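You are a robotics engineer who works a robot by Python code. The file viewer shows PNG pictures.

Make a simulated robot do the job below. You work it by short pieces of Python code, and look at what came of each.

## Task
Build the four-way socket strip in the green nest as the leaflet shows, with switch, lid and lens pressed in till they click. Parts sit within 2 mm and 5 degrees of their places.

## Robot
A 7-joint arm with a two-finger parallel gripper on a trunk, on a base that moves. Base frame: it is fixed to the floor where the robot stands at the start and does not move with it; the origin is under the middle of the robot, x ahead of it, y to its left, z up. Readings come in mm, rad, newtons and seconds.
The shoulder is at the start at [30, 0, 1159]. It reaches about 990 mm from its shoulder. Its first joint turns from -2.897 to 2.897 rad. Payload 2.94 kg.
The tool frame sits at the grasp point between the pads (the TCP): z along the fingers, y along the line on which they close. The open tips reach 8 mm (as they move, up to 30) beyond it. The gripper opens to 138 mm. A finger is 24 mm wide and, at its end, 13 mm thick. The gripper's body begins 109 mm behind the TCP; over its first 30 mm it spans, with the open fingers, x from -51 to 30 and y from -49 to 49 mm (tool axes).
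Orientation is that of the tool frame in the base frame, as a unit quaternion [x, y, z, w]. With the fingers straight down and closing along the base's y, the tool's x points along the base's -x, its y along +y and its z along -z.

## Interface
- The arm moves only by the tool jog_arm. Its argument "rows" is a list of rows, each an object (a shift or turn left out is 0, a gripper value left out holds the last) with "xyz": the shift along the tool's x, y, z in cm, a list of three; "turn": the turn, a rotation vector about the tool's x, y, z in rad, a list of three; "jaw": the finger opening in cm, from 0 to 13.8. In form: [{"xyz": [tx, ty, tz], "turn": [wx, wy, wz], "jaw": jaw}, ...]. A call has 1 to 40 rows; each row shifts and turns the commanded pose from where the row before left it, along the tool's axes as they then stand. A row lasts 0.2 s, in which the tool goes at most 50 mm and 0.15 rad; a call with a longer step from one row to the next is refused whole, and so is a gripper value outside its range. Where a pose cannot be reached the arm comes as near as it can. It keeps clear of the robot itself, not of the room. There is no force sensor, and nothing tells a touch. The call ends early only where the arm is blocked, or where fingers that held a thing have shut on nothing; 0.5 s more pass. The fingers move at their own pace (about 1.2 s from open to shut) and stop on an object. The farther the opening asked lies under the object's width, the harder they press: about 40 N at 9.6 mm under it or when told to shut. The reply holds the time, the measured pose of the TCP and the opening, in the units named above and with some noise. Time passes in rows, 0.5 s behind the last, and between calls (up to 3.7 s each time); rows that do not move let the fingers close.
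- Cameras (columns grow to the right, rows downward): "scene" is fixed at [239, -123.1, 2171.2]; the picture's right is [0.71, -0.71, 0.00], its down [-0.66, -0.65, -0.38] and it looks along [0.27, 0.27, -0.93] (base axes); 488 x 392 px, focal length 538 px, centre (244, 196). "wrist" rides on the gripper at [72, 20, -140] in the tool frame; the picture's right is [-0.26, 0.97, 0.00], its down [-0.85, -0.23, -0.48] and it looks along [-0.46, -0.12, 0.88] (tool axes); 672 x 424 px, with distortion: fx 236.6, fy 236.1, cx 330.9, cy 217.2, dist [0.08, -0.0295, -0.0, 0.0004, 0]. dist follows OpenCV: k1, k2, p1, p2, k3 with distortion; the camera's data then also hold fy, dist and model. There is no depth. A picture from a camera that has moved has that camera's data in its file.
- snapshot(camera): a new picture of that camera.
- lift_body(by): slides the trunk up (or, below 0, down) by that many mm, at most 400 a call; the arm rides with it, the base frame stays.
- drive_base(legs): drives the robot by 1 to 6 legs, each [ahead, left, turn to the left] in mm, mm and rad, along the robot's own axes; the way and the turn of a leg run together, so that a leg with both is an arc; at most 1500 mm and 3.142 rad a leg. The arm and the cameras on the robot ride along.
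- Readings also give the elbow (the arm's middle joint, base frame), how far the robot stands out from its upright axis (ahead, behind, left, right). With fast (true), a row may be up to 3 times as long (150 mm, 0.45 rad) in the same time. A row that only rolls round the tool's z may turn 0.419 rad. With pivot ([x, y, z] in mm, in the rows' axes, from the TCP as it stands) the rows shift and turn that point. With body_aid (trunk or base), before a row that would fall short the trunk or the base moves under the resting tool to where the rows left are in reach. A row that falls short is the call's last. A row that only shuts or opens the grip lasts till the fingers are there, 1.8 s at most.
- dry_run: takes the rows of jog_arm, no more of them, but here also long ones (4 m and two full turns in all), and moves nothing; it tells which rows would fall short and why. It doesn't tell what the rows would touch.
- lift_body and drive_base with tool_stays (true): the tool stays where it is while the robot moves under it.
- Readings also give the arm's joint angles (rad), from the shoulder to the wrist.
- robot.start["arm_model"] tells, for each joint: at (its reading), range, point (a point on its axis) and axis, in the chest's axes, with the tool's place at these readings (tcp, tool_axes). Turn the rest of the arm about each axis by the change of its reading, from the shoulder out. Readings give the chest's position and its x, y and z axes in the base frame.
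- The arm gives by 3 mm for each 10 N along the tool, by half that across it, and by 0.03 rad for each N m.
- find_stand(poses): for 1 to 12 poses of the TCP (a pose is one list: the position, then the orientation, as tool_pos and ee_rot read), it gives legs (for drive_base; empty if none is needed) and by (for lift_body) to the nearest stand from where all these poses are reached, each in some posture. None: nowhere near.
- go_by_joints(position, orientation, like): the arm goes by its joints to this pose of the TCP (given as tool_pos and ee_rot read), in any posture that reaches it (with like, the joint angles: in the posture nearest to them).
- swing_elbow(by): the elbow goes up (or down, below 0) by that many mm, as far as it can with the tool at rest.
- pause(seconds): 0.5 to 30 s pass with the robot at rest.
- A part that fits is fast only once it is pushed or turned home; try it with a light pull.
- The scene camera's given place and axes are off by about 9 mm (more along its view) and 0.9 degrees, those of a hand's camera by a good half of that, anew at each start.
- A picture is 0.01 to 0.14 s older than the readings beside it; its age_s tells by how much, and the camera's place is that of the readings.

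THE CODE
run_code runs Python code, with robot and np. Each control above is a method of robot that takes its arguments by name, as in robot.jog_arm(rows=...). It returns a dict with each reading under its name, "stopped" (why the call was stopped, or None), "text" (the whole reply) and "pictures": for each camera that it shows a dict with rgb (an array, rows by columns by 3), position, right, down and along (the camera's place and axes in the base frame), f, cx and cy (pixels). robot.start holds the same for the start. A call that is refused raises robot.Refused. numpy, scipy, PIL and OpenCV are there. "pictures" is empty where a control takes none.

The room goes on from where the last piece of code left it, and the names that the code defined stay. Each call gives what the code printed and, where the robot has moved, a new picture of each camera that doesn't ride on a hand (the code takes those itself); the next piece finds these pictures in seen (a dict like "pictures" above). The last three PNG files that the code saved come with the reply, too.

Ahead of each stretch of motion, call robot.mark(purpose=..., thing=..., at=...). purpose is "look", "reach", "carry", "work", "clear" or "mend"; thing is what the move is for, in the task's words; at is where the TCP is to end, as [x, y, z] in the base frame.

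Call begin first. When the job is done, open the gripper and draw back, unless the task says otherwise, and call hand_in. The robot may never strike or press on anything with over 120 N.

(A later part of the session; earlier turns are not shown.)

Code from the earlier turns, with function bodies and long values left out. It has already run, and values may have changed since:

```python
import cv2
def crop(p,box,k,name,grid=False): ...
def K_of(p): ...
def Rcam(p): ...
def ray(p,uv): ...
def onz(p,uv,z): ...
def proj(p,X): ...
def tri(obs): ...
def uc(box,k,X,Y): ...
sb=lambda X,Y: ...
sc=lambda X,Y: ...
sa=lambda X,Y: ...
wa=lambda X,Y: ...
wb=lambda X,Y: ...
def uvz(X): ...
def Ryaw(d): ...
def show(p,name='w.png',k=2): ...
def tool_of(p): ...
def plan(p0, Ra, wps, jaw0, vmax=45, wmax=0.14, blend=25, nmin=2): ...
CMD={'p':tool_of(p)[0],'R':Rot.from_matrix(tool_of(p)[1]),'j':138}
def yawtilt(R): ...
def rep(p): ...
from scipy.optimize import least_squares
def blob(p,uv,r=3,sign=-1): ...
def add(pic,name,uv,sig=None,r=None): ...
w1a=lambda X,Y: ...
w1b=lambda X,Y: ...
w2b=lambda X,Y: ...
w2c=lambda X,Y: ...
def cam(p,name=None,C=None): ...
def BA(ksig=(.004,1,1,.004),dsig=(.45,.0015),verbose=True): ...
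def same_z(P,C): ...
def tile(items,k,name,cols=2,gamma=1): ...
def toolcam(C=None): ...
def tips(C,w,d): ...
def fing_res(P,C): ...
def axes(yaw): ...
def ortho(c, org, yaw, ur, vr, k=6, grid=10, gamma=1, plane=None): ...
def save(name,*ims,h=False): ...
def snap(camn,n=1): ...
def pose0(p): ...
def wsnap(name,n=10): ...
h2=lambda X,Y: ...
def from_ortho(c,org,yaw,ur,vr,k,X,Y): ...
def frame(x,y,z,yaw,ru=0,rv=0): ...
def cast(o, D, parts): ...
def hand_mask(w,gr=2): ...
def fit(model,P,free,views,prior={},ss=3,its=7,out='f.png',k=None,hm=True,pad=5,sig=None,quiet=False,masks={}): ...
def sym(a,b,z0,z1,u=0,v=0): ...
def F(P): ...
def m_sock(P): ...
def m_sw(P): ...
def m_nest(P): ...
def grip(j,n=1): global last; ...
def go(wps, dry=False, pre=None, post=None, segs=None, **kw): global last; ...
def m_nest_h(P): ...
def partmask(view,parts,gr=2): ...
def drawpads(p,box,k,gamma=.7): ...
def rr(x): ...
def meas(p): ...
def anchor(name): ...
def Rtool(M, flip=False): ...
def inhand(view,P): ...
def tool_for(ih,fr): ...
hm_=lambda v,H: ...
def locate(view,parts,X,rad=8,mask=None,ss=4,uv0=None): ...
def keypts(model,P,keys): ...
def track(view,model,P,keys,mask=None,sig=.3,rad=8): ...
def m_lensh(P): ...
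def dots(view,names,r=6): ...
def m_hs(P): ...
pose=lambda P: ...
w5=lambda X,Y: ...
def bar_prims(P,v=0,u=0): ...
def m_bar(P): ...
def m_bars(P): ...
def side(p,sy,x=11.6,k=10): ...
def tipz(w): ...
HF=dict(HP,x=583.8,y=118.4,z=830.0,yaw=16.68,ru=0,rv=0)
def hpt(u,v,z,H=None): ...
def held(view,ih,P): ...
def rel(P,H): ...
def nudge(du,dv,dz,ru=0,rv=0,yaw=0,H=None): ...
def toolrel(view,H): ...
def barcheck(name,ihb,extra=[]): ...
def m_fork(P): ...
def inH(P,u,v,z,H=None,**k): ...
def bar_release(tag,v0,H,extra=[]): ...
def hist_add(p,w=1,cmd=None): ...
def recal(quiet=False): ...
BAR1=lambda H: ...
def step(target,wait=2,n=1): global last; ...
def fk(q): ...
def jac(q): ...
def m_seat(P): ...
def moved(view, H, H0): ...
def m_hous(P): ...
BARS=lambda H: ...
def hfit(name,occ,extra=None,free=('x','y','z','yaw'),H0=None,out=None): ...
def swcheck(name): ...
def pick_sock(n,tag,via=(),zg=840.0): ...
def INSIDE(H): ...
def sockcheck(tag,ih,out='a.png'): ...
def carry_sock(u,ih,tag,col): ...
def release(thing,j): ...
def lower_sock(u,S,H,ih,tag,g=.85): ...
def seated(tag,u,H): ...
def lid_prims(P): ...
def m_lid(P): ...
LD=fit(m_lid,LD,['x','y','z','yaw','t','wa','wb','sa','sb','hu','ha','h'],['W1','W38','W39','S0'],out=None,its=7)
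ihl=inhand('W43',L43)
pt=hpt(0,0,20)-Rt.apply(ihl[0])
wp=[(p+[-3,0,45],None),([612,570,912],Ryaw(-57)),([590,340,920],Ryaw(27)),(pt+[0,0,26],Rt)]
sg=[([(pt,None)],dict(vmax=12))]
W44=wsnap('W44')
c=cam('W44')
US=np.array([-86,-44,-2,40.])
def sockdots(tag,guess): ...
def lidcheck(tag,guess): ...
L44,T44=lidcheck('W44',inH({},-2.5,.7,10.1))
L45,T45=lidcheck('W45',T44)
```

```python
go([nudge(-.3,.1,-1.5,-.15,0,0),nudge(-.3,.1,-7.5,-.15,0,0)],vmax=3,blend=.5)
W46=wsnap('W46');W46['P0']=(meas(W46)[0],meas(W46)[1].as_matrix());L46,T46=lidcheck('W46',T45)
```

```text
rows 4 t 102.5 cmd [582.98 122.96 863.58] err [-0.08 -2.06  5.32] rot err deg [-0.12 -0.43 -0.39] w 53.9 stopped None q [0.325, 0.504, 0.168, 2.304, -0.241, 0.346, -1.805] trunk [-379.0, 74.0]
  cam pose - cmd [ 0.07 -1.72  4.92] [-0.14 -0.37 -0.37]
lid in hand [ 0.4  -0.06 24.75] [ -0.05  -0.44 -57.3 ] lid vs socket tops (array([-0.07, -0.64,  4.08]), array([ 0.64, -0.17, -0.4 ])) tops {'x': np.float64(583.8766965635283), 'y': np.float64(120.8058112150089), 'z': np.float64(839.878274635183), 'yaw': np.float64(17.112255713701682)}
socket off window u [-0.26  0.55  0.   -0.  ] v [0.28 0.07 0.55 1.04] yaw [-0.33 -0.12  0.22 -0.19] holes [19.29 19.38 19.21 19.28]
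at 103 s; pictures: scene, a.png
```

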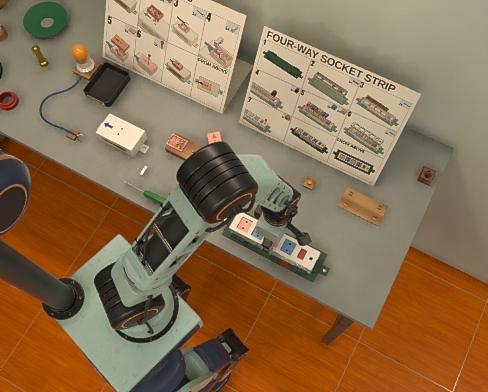

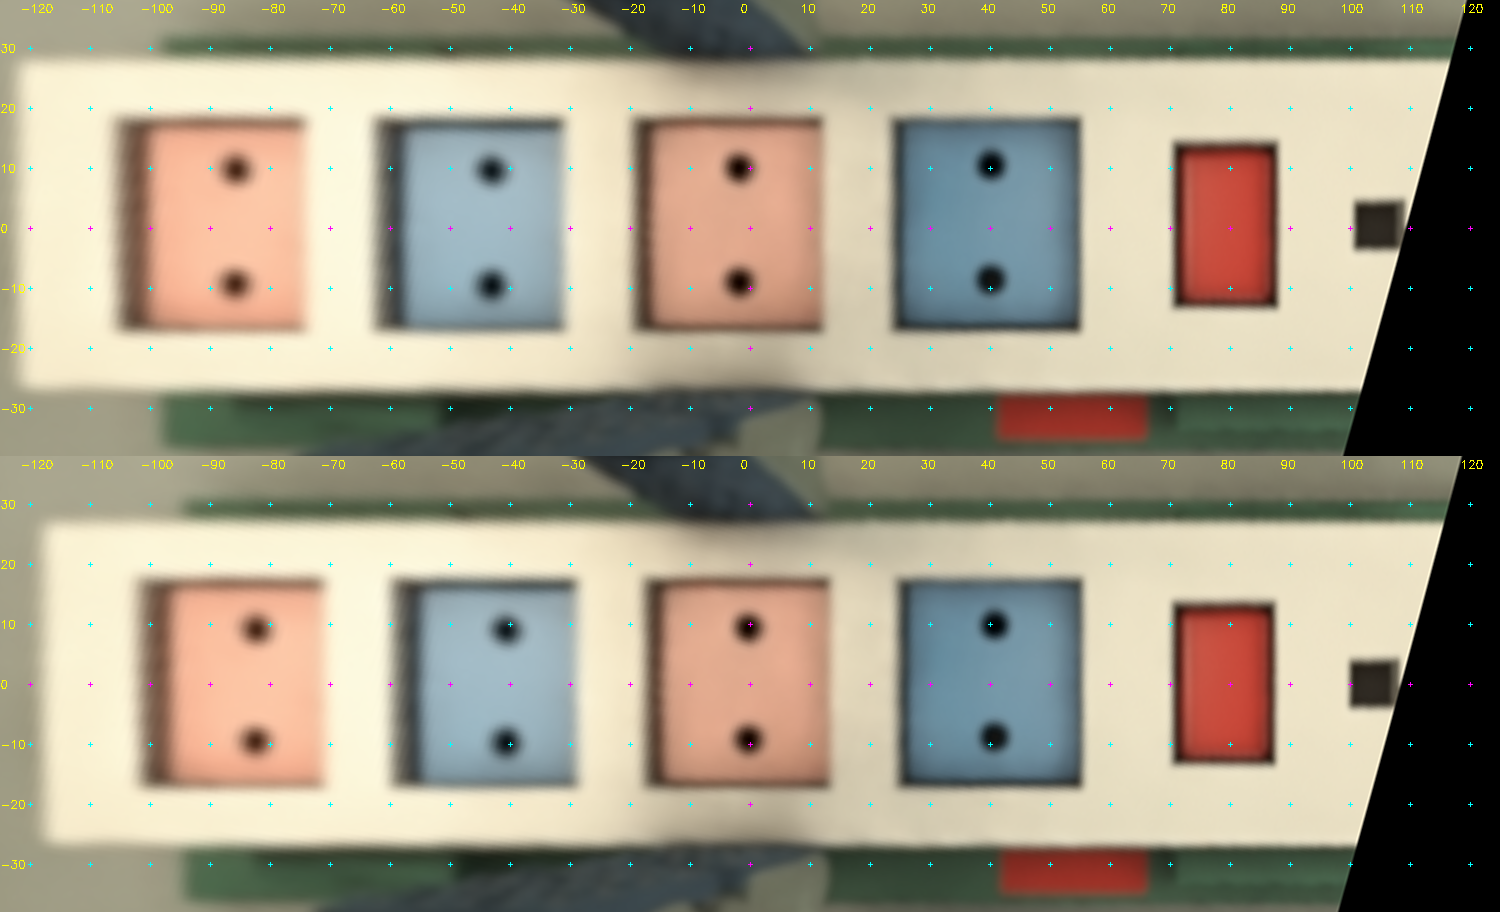

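```python
go([nudge(0,0,3.4),nudge(.15,1.0,3.4,-.2,0,.4)],vmax=3.4,blend=.1,nmin=3)
W47=wsnap('W47');W47['P0']=(meas(W47)[0],meas(W47)[1].as_matrix());L47,T47=lidcheck('W47',T46)
```

```text
rows 3 t 103.3 cmd [583.98 123.11 866.98] err [-0.68 -1.51  1.52] rot err deg [ 0.28 -0.16 -0.31] w 53.9 stopped None q [0.332, 0.508, 0.176, 2.295, -0.237, 0.363, -1.813] trunk [-379.0, 74.0]
  cam pose - cmd [-0.9  -0.29  2.55] [ 0.15 -0.02 -0.43]
lid in hand [ 0.4  -0.04 24.8 ] [ -0.05  -0.44 -57.3 ] lid vs socket tops (array([-0.4 , -0.18,  3.56]), array([ 0.24,  0.25, -0.01])) tops {'x': np.float64(583.5158649043475), 'y': np.float64(121.60710589298812), 'z': np.float64(840.6548598673207), 'yaw': np.float64(17.139735403756866)}
socket off window u [0.07 0.78 0.45 0.3 ] v [0.31 0.02 0.09 0.27] yaw [-0.44 -0.43  0.08 -0.33] holes [19.32 19.26 19.15 19.22]
at 103 s; pictures: scene, a.png
```

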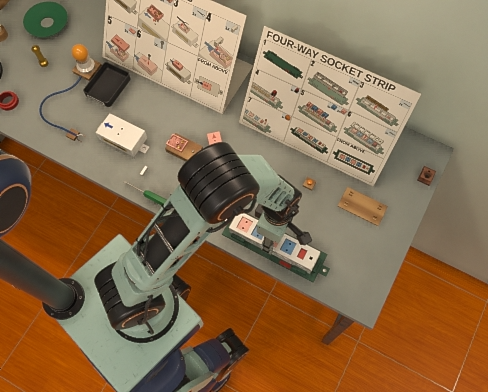

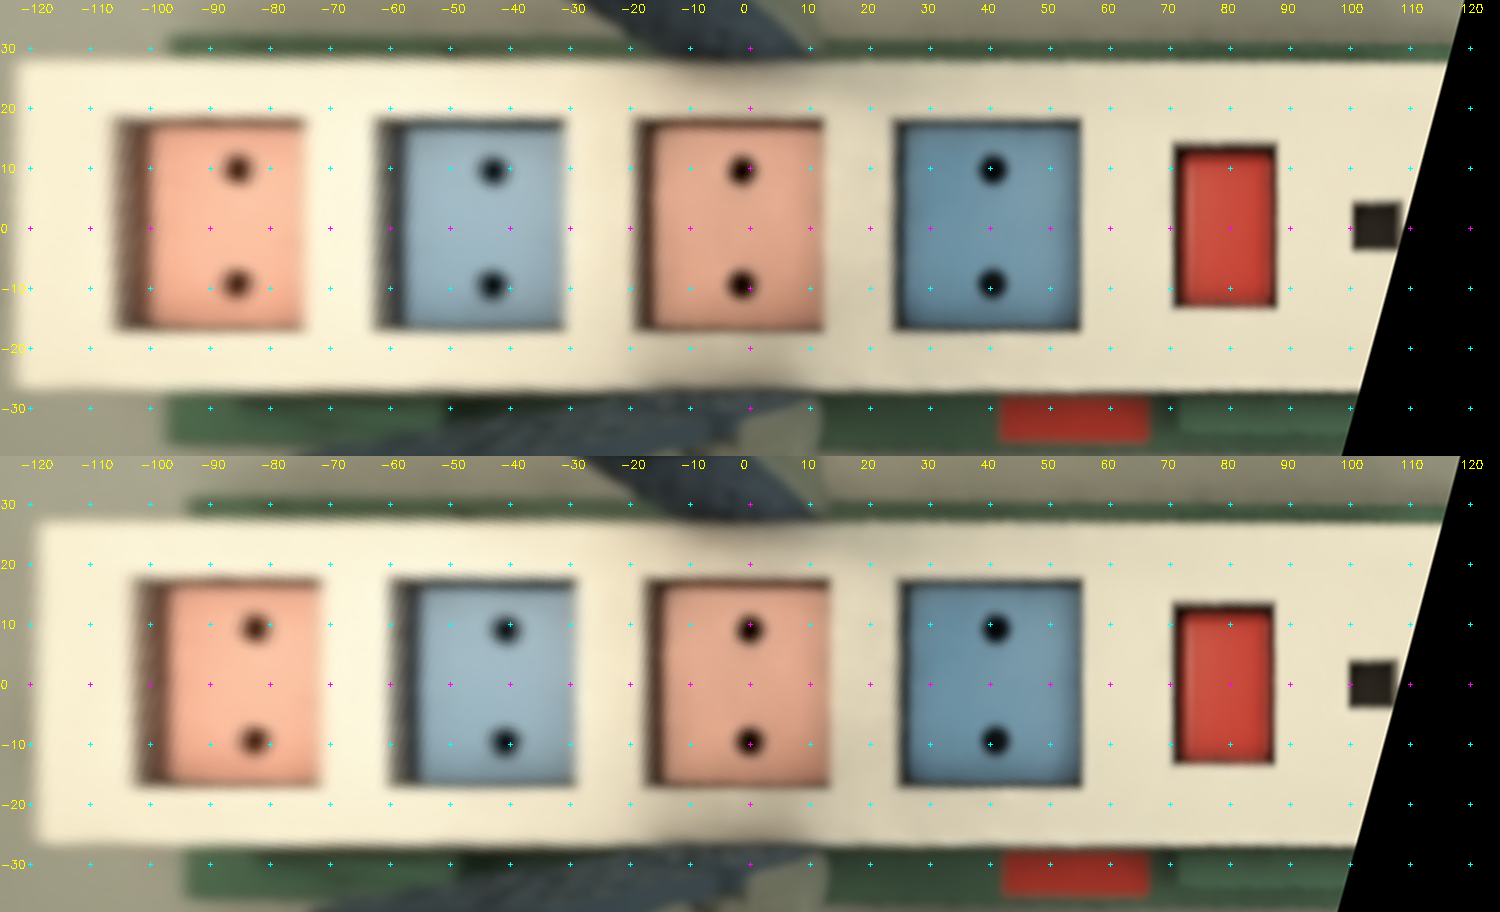

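```python
go([nudge(1.1,.1,-.3)],vmax=.6,blend=.1,nmin=2)
W48=wsnap('W48');W48['P0']=(meas(W48)[0],meas(W48)[1].as_matrix());L48,T48=lidcheck('W48',T47)
```

```text
rows 4 t 104.2 cmd [584.39 122.08 866.68] err [-0.89 -0.58  1.72] rot err deg [ 0.17  0.07 -0.31] w 53.9 stopped None q [0.335, 0.51, 0.178, 2.292, -0.237, 0.367, -1.817] trunk [-379.0, 74.0]
  cam pose - cmd [-0.61 -1.12  1.98] [ 0.17  0.05 -0.48]
lid in hand [ 0.4  -0.04 24.8 ] [ -0.05  -0.44 -57.3 ] lid vs socket tops (array([-0.24, -0.14,  3.69]), array([ 0.08,  0.26, -0.05])) tops {'x': np.float64(583.8207751241705), 'y': np.float64(120.74608781021986), 'z': np.float64(840.0359891338938), 'yaw': np.float64(17.148380113903915)}
socket off window u [-0.07  0.65  0.25  0.17] v [0.18 0.01 0.06 0.25] yaw [-0.58 -0.61 -0.03 -0.28] holes [19.31 19.29 19.14 19.21]
at 104 s; pictures: scene, a.png
```

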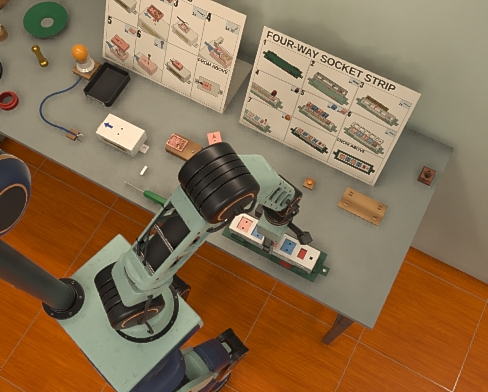

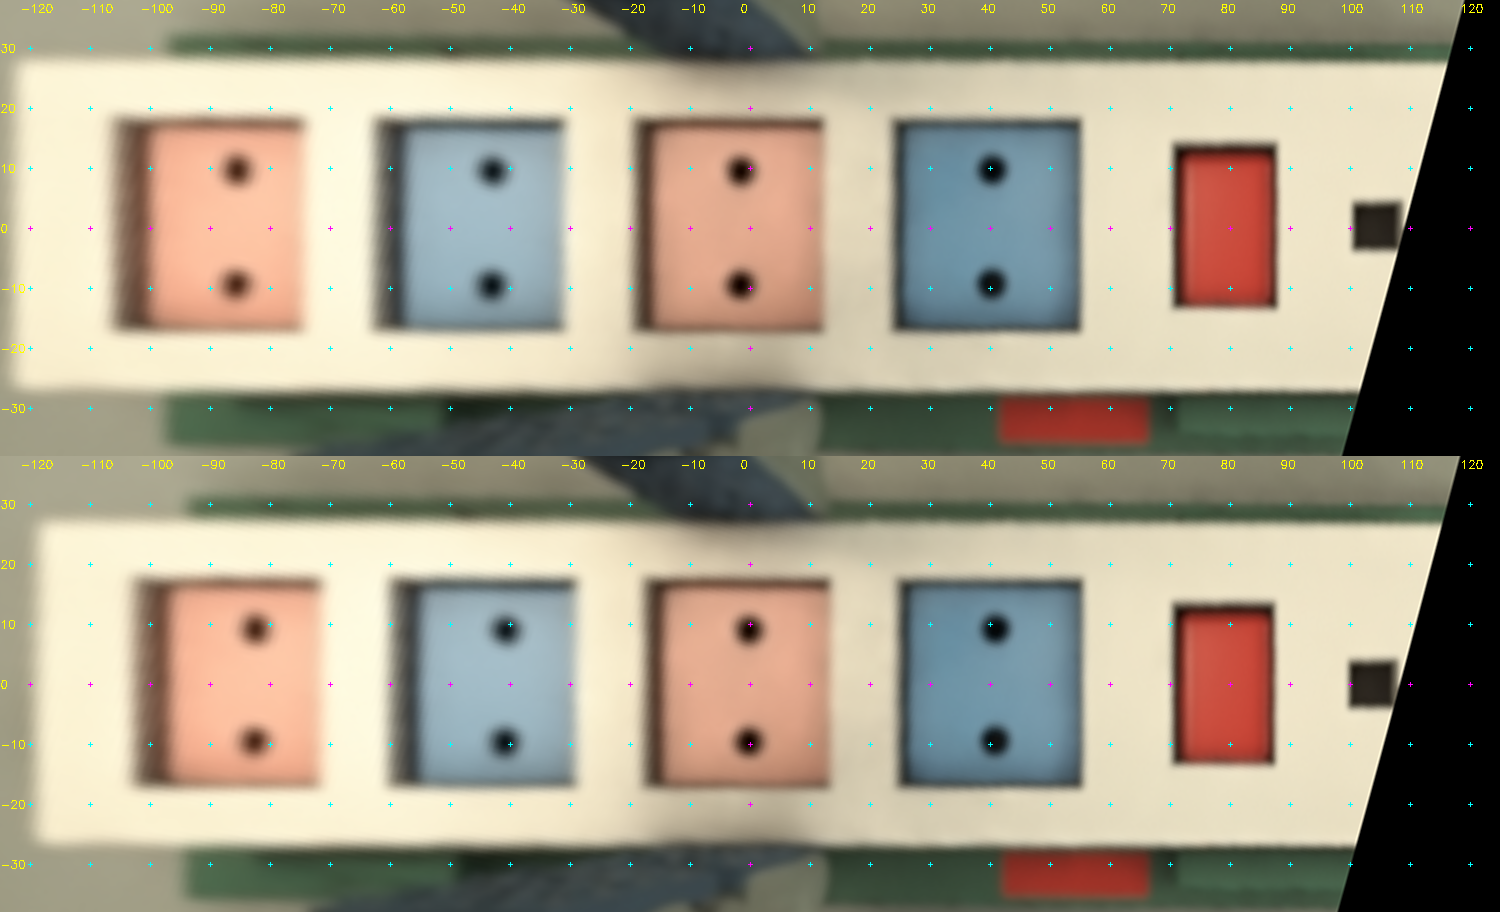

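```python
go([nudge(.5,0,.7)],vmax=.6,blend=.1,nmin=2)
W49=wsnap('W49');W49['P0']=(meas(W49)[0],meas(W49)[1].as_matrix());L49,T49=lidcheck('W49',T48)
```

```text
rows 3 t 104.9 cmd [584.53 121.6  867.38] err [-0.73 -0.3   1.02] rot err deg [ 0.26 -0.   -0.31] w 53.9 stopped None q [0.337, 0.51, 0.18, 2.29, -0.236, 0.367, -1.817] trunk [-379.0, 74.0]
  cam pose - cmd [-0.54 -0.83  1.24] [ 0.22  0.05 -0.48]
lid in hand [ 0.39 -0.02 24.78] [ -0.04  -0.44 -57.3 ] lid vs socket tops (array([-0.08, -0.12,  3.69]), array([ 0.14,  0.31, -0.08])) tops {'x': np.float64(583.9945064450026), 'y': np.float64(120.72879573620145), 'z': np.float64(840.0383675407869), 'yaw': np.float64(17.18784569699494)}
socket off window u [-0.33  0.59  0.08 -0.  ] v [0.06 0.02 0.   0.25] yaw [-0.43 -0.53 -0.07 -0.37] holes [19.32 19.23 19.15 19.19]
at 105 s; pictures: scene, a.png
```

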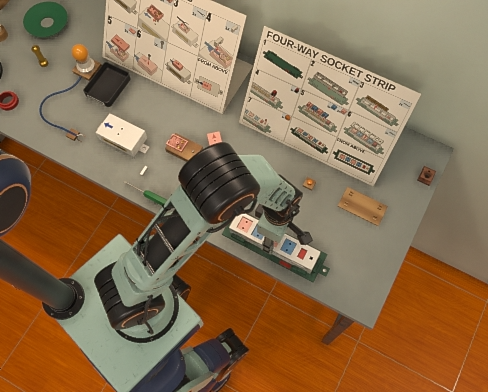

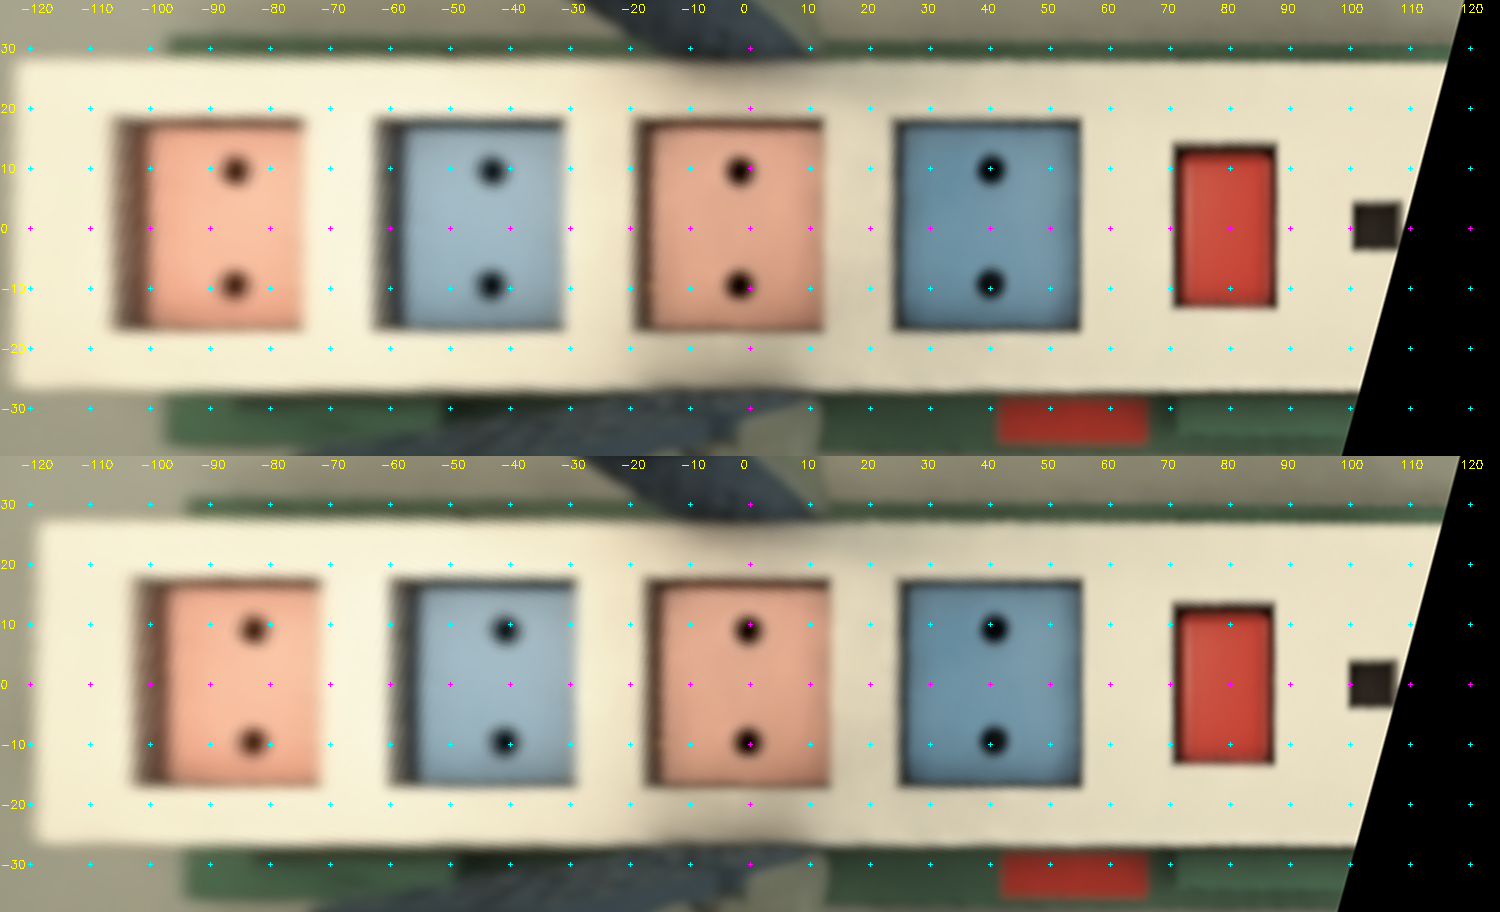

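```python
robot.mark(purpose='work',thing='lid, pressed on till it clicks',at=[584.,121.,861.])
go([nudge(.3,0,-7)],vmax=3,blend=.1,nmin=2)
W50=wsnap('W50');W50['P0']=(meas(W50)[0],meas(W50)[1].as_matrix());L50,T50=lidcheck('W50',T49)
```

```text
rows 4 t 105.8 cmd [584.62 121.31 860.38] err [-0.32 -0.11  7.82] rot err deg [ 0.42  0.02 -0.38] w 53.9 stopped None q [0.347, 0.518, 0.185, 2.288, -0.236, 0.363, -1.826] trunk [-379.0, 74.0]
  cam pose - cmd [-1.04 -0.71  8.13] [ 0.44 -0.03 -0.33]
lid in hand [ 0.43  0.01 24.33] [  1.14  -0.44 -57.29] lid vs socket tops (array([ 0.36, -0.2 ,  3.06]), array([ 0.22,  1.67, -0.16])) tops {'x': np.float64(583.9846734381206), 'y': np.float64(121.07920925570288), 'z': np.float64(840.9538757973241), 'yaw': np.float64(17.22510243490908)}
socket off window u [-0.87  0.31 -0.44 -0.44] v [0.03 0.04 0.09 0.38] yaw [-0.04 -0.42  0.09 -0.23] holes [19.4  19.31 19.17 19.15]
at 106 s; pictures: scene, a.png
```

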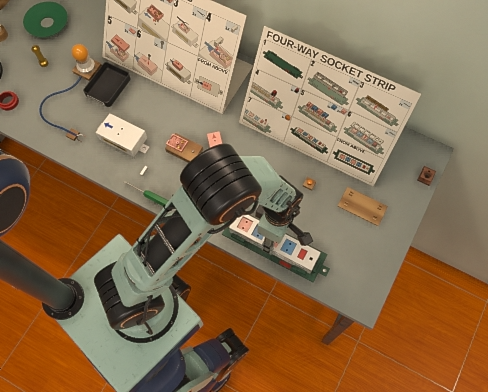

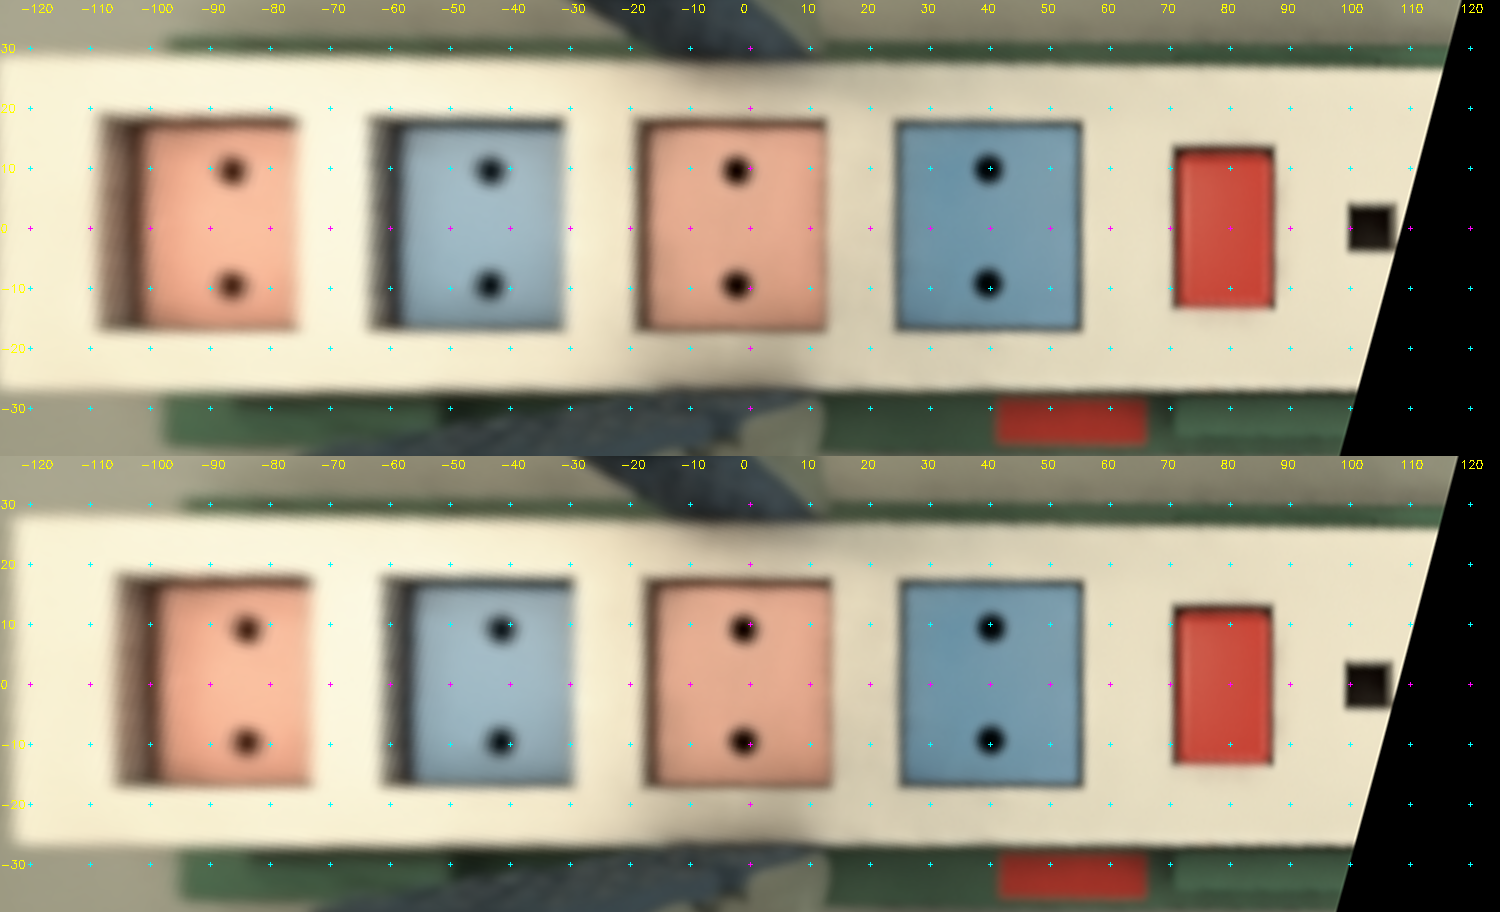

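```python
ihl=inhand('W50',L50)
go([nudge(0,0,6)],vmax=6,nmin=1,segs=[([nudge(1.4,0,6)],dict(vmax=.8))])
W51=wsnap('W51');W51['P0']=(meas(W51)[0],meas(W51)[1].as_matrix());L51,T51=lidcheck('W51',T50)
```

```text
rows 6 t 107.2 cmd [585.02 119.97 866.38] err [-0.72 -0.77  0.02] rot err deg [ 0.01  0.04 -0.21] w 53.9 stopped None q [0.332, 0.513, 0.173, 2.292, -0.246, 0.361, -1.812] trunk [-379.0, 74.0]
  cam pose - cmd [-1.79 -0.81  1.81] [-0.11  0.11 -0.33]
lid in hand [ 0.35 -0.09 24.3 ] [  1.47  -0.44 -57.28] lid vs socket tops (array([ 0.62, -0.48,  1.75]), array([ 0.  ,  1.56, -0.03])) tops {'x': np.float64(584.0484272030634), 'y': np.float64(119.58914167415712), 'z': np.float64(841.2519413537027), 'yaw': np.float64(17.161244476384187)}
socket off window u [-0.98 -0.21 -0.6  -0.69] v [0.52 0.42 0.41 0.55] yaw [ 0.22 -0.06  0.28  0.19] holes [19.29 19.24 19.12 19.02]
at 107 s; pictures: scene, a.png
```

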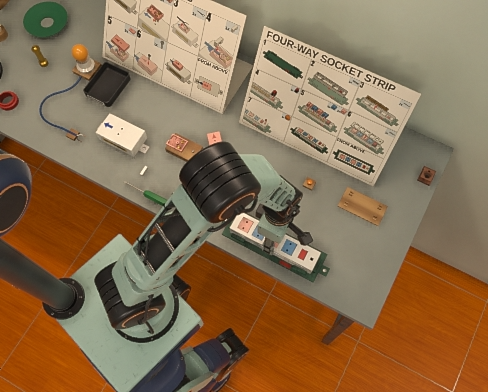

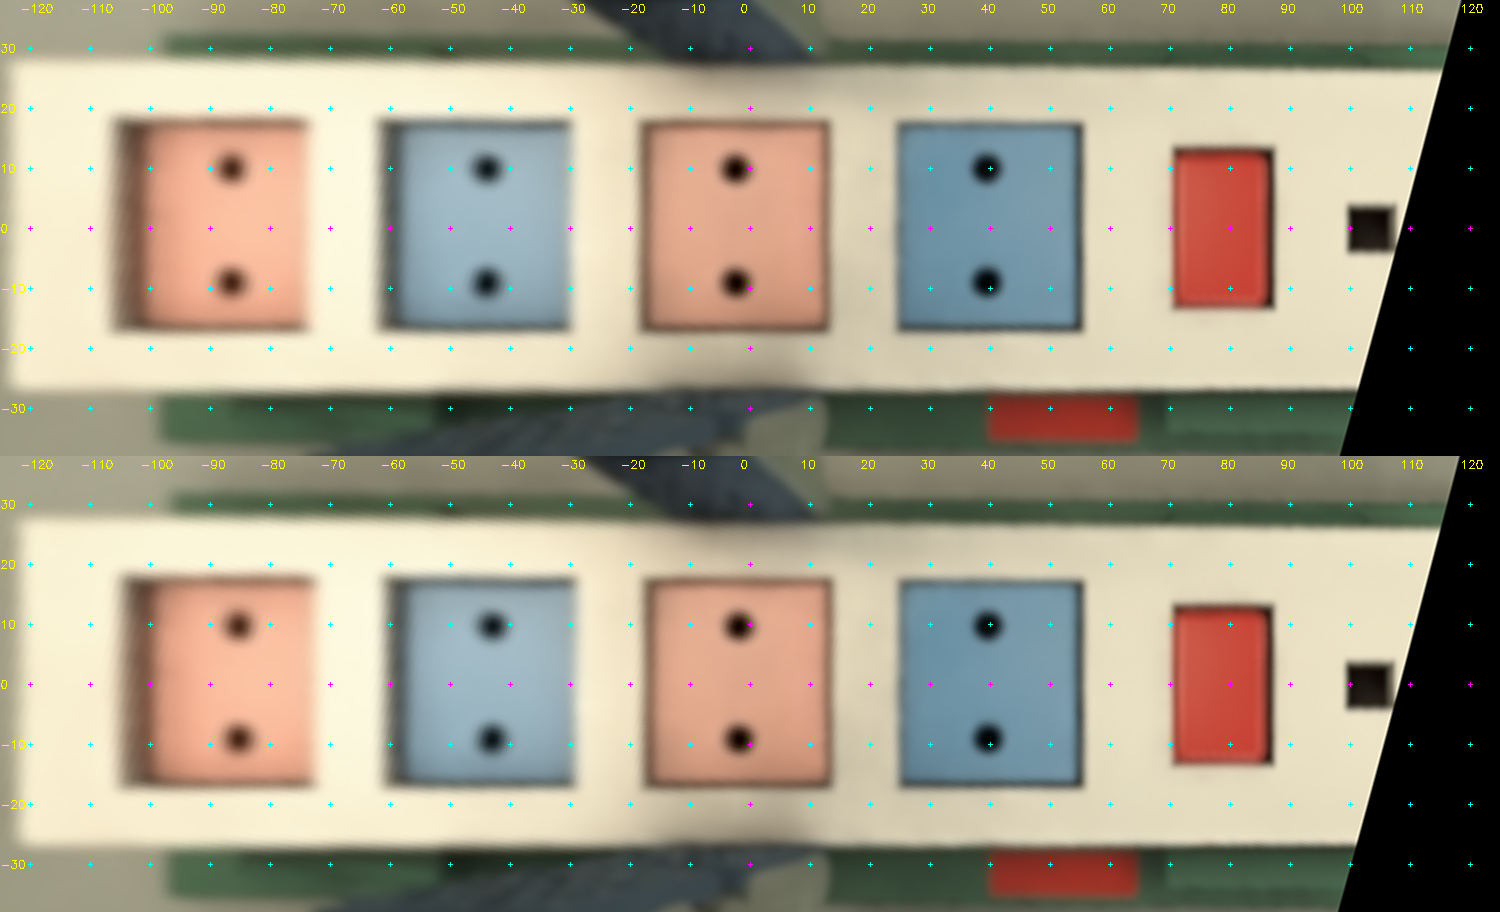

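```python
go([nudge(-.3,.1,1.0),nudge(-1.7,.5,1.0)],vmax=1.1,blend=.1,segs=[([nudge(-1.7,.5,-3,0,-1.3,0)],dict(vmax=2.5))])
W52=wsnap('W52');W52['P0']=(meas(W52)[0],meas(W52)[1].as_matrix());L52,T52=lidcheck('W52',T51)
```

```text
rows 7 t 108.9 cmd [585.01 121.74 863.38] err [ 0.49 -1.64  1.22] rot err deg [-0.19  0.19 -0.3 ] w 53.9 stopped None q [0.279, 0.517, 0.134, 2.295, -0.269, 0.344, -1.768] trunk [-379.0, 74.0]
  cam pose - cmd [ 0.5  -0.24  2.12] [-0.03  0.09 -0.29]
lid in hand [ 0.46 -0.07 23.79] [  1.67  -0.44 -57.27] lid vs socket tops (array([ 0.43, -0.08,  0.03]), array([-0.09,  0.43, -0.05])) tops {'x': np.float64(585.603344912948), 'y': np.float64(120.26340526744887), 'z': np.float64(841.237675931753), 'yaw': np.float64(17.117431918450286)}
socket off window u [-0.73 -0.09 -0.42 -0.48] v [ 0.08 -0.02  0.03  0.16] yaw [-0.38 -0.07  0.13 -0.05] holes [19.05 19.08 19.06 19.05]
at 109 s; pictures: scene, a.png
```

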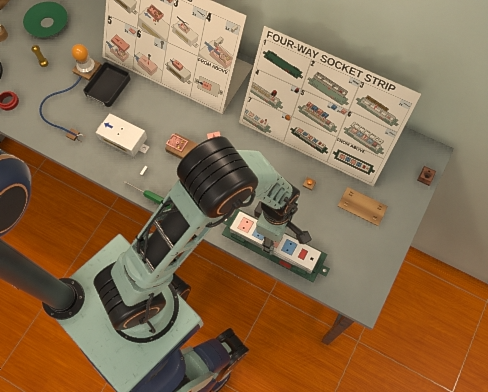

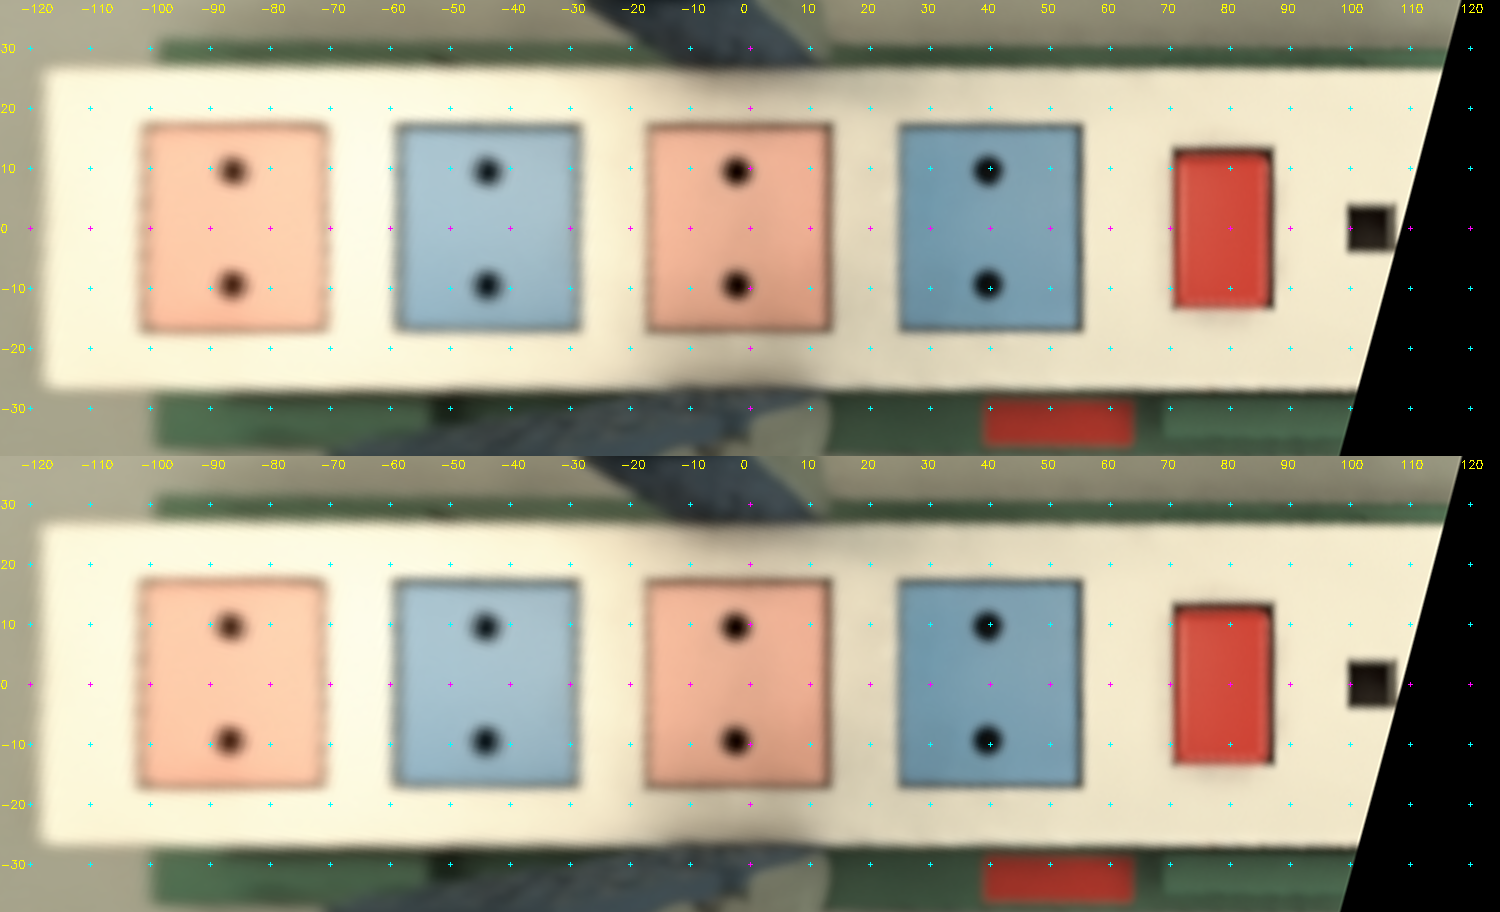

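```python
ihl=inhand('W52',L52)
go([nudge(-.5,-.2,-10.5,0,-.3,0)],vmax=3.5,blend=.1)
W53=wsnap('W53');W53['P0']=(meas(W53)[0],meas(W53)[1].as_matrix());L53,T53=lidcheck('W53',T52)
```

```text
rows 5 t 110.1 cmd [584.68 122.17 852.88] err [-0.08 -1.57  9.62] rot err deg [-0.13 -0.41 -0.2 ] w 53.9 stopped None q [0.264, 0.522, 0.122, 2.302, -0.281, 0.321, -1.752] trunk [-379.0, 74.0]
  cam pose - cmd [ 0.   -1.59  9.43] [-0.19 -0.47 -0.34]
lid in hand [ 0.48 -0.06 23.94] [  1.49  -0.44 -57.28] lid vs socket tops (array([-0.05, -0.31, -2.19]), array([ 0.44, -0.27, -0.02])) tops {'x': np.float64(585.3697290566179), 'y': np.float64(119.48891782990431), 'z': np.float64(840.6820259268695), 'yaw': np.float64(17.088530221329762)}
socket off window u [-0.25  0.39  0.04  0.  ] v [0.35 0.25 0.23 0.38] yaw [-0.73 -0.41  0.05  0.04] holes [19.05 19.05 19.05 19.06]
at 110 s; pictures: scene, a.png
```

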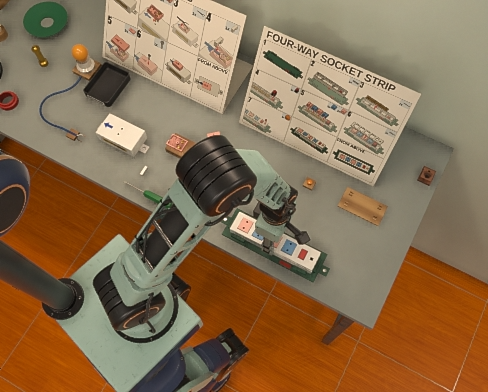

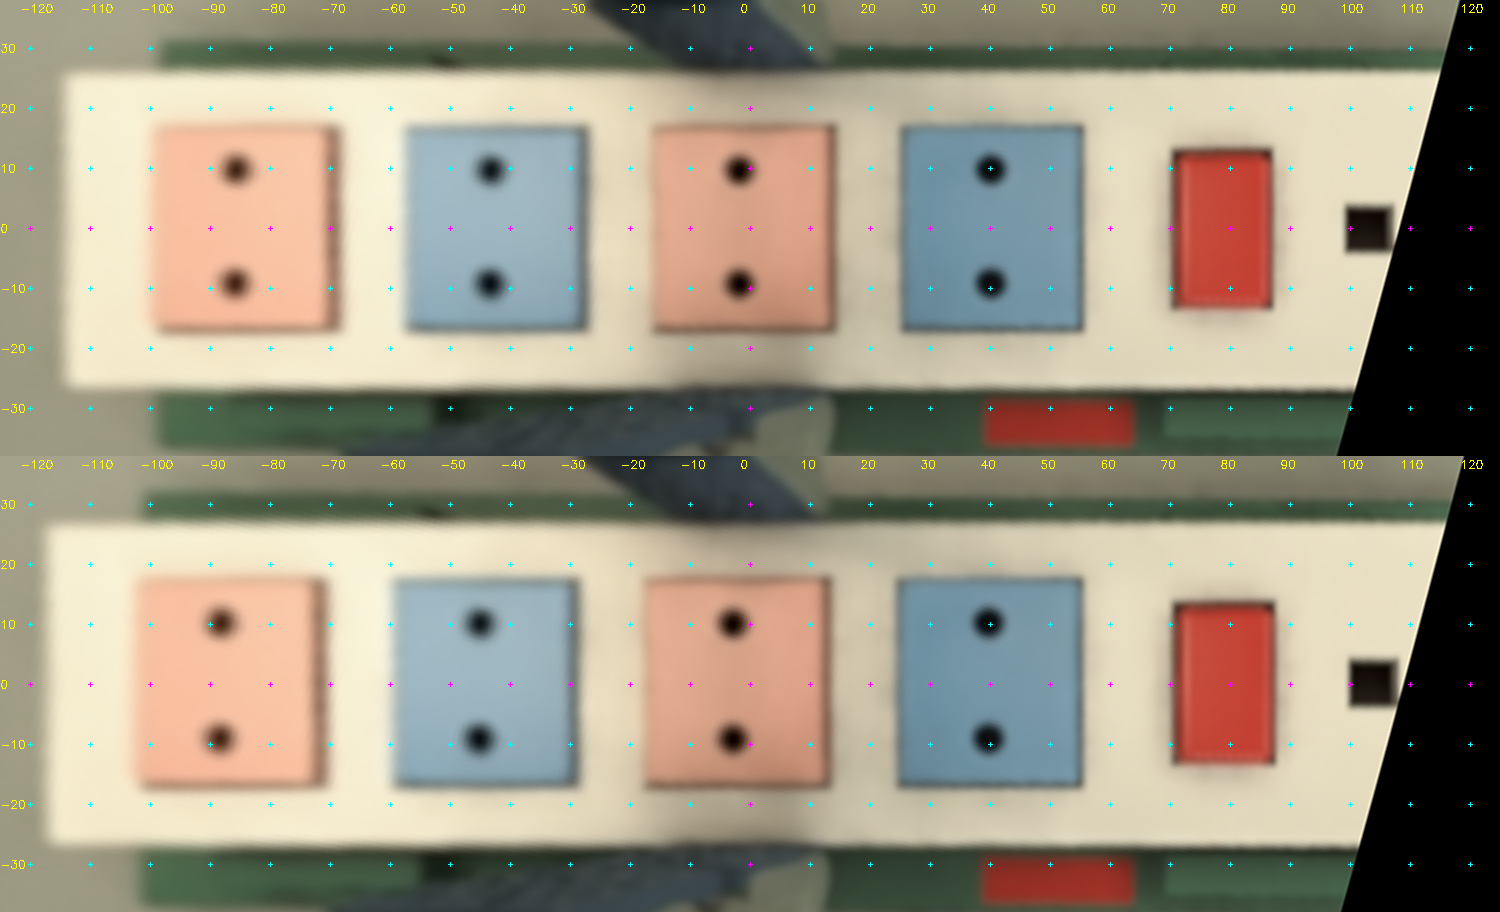

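```python
go([nudge(0,.1,-4.5,0,.1,0)],vmax=2.5,blend=.1)
W54=wsnap('W54');W54['P0']=(meas(W54)[0],meas(W54)[1].as_matrix());L54,T54=lidcheck('W54',T53)
```

```text
rows 4 t 111.0 cmd [584.78 122.19 848.38] err [-0.18 -1.49 14.02] rot err deg [-0.22 -0.44 -0.2 ] w 53.9 stopped None q [0.26, 0.524, 0.12, 2.3, -0.283, 0.323, -1.749] trunk [-379.0, 74.0]
  cam pose - cmd [-0.11 -1.54 13.92] [-0.38 -0.49 -0.33]
lid in hand [ 0.47 -0.09 23.95] [  1.54  -0.44 -57.28] lid vs socket tops (array([-0.06, -0.28, -2.22]), array([ 0.43, -0.26, -0.05])) tops {'x': np.float64(585.3609085231009), 'y': np.float64(119.55142524848645), 'z': np.float64(840.6552615567948), 'yaw': np.float64(17.08634080865794)}
socket off window u [-0.23  0.39  0.06  0.02] v [0.27 0.2  0.19 0.37] yaw [-0.76 -0.32  0.09  0.12] holes [19.03 19.05 19.06 19.06]
at 111 s; pictures: scene, a.png
```

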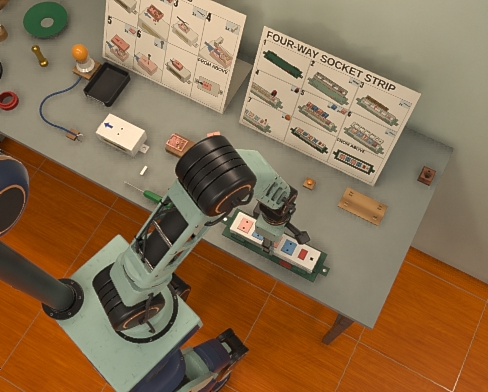

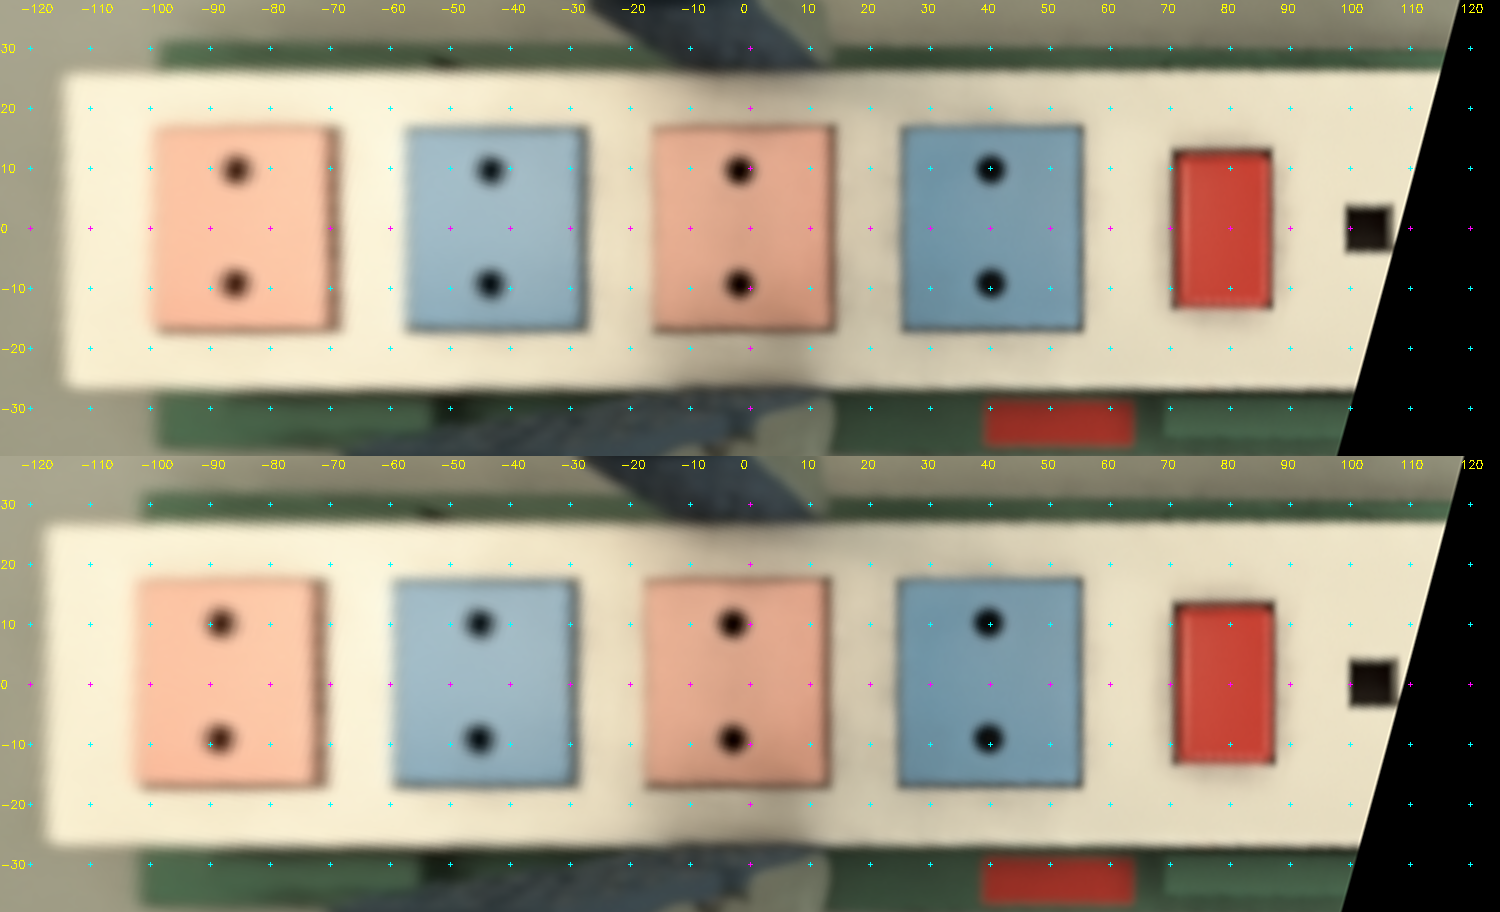

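```python
robot.mark(purpose='work',thing='lid, light pull to check',at=[float(a) for a in CMD['p']+[0,0,17.7]])
go([nudge(0,0,17.7)],vmax=7,blend=.1)
W55=wsnap('W55');W55['P0']=(meas(W55)[0],meas(W55)[1].as_matrix());L55,T55=lidcheck('W55',{**T54,'z':T54['z']+1.5})
```

```text
rows 4 t 112.1 cmd [584.78 122.19 866.08] err [ 1.02 -2.19 -0.38] rot err deg [ 0.23  0.37 -0.21] w 53.9 stopped None q [0.29, 0.515, 0.145, 2.295, -0.269, 0.349, -1.772] trunk [-379.0, 74.0]
  cam pose - cmd [-0.04 -2.06 -0.67] [ 0.26  0.27 -0.31]
lid in hand [ 0.46 -0.12 24.  ] [  1.54  -0.44 -57.28] lid vs socket tops (array([-0.42, -0.17, -3.43]), array([-0.16,  0.49,  0.01])) tops {'x': np.float64(585.6881894509382), 'y': np.float64(118.8110786927999), 'z': np.float64(844.9970854298966), 'yaw': np.float64(17.02780951667031)}
socket off window u [-0.14  0.86  0.59  0.32] v [0.25 0.13 0.08 0.21] yaw [-1.35 -0.74 -0.16 -0.02] holes [19.02 18.97 18.89 18.79]
at 112 s; pictures: scene, a.png
```

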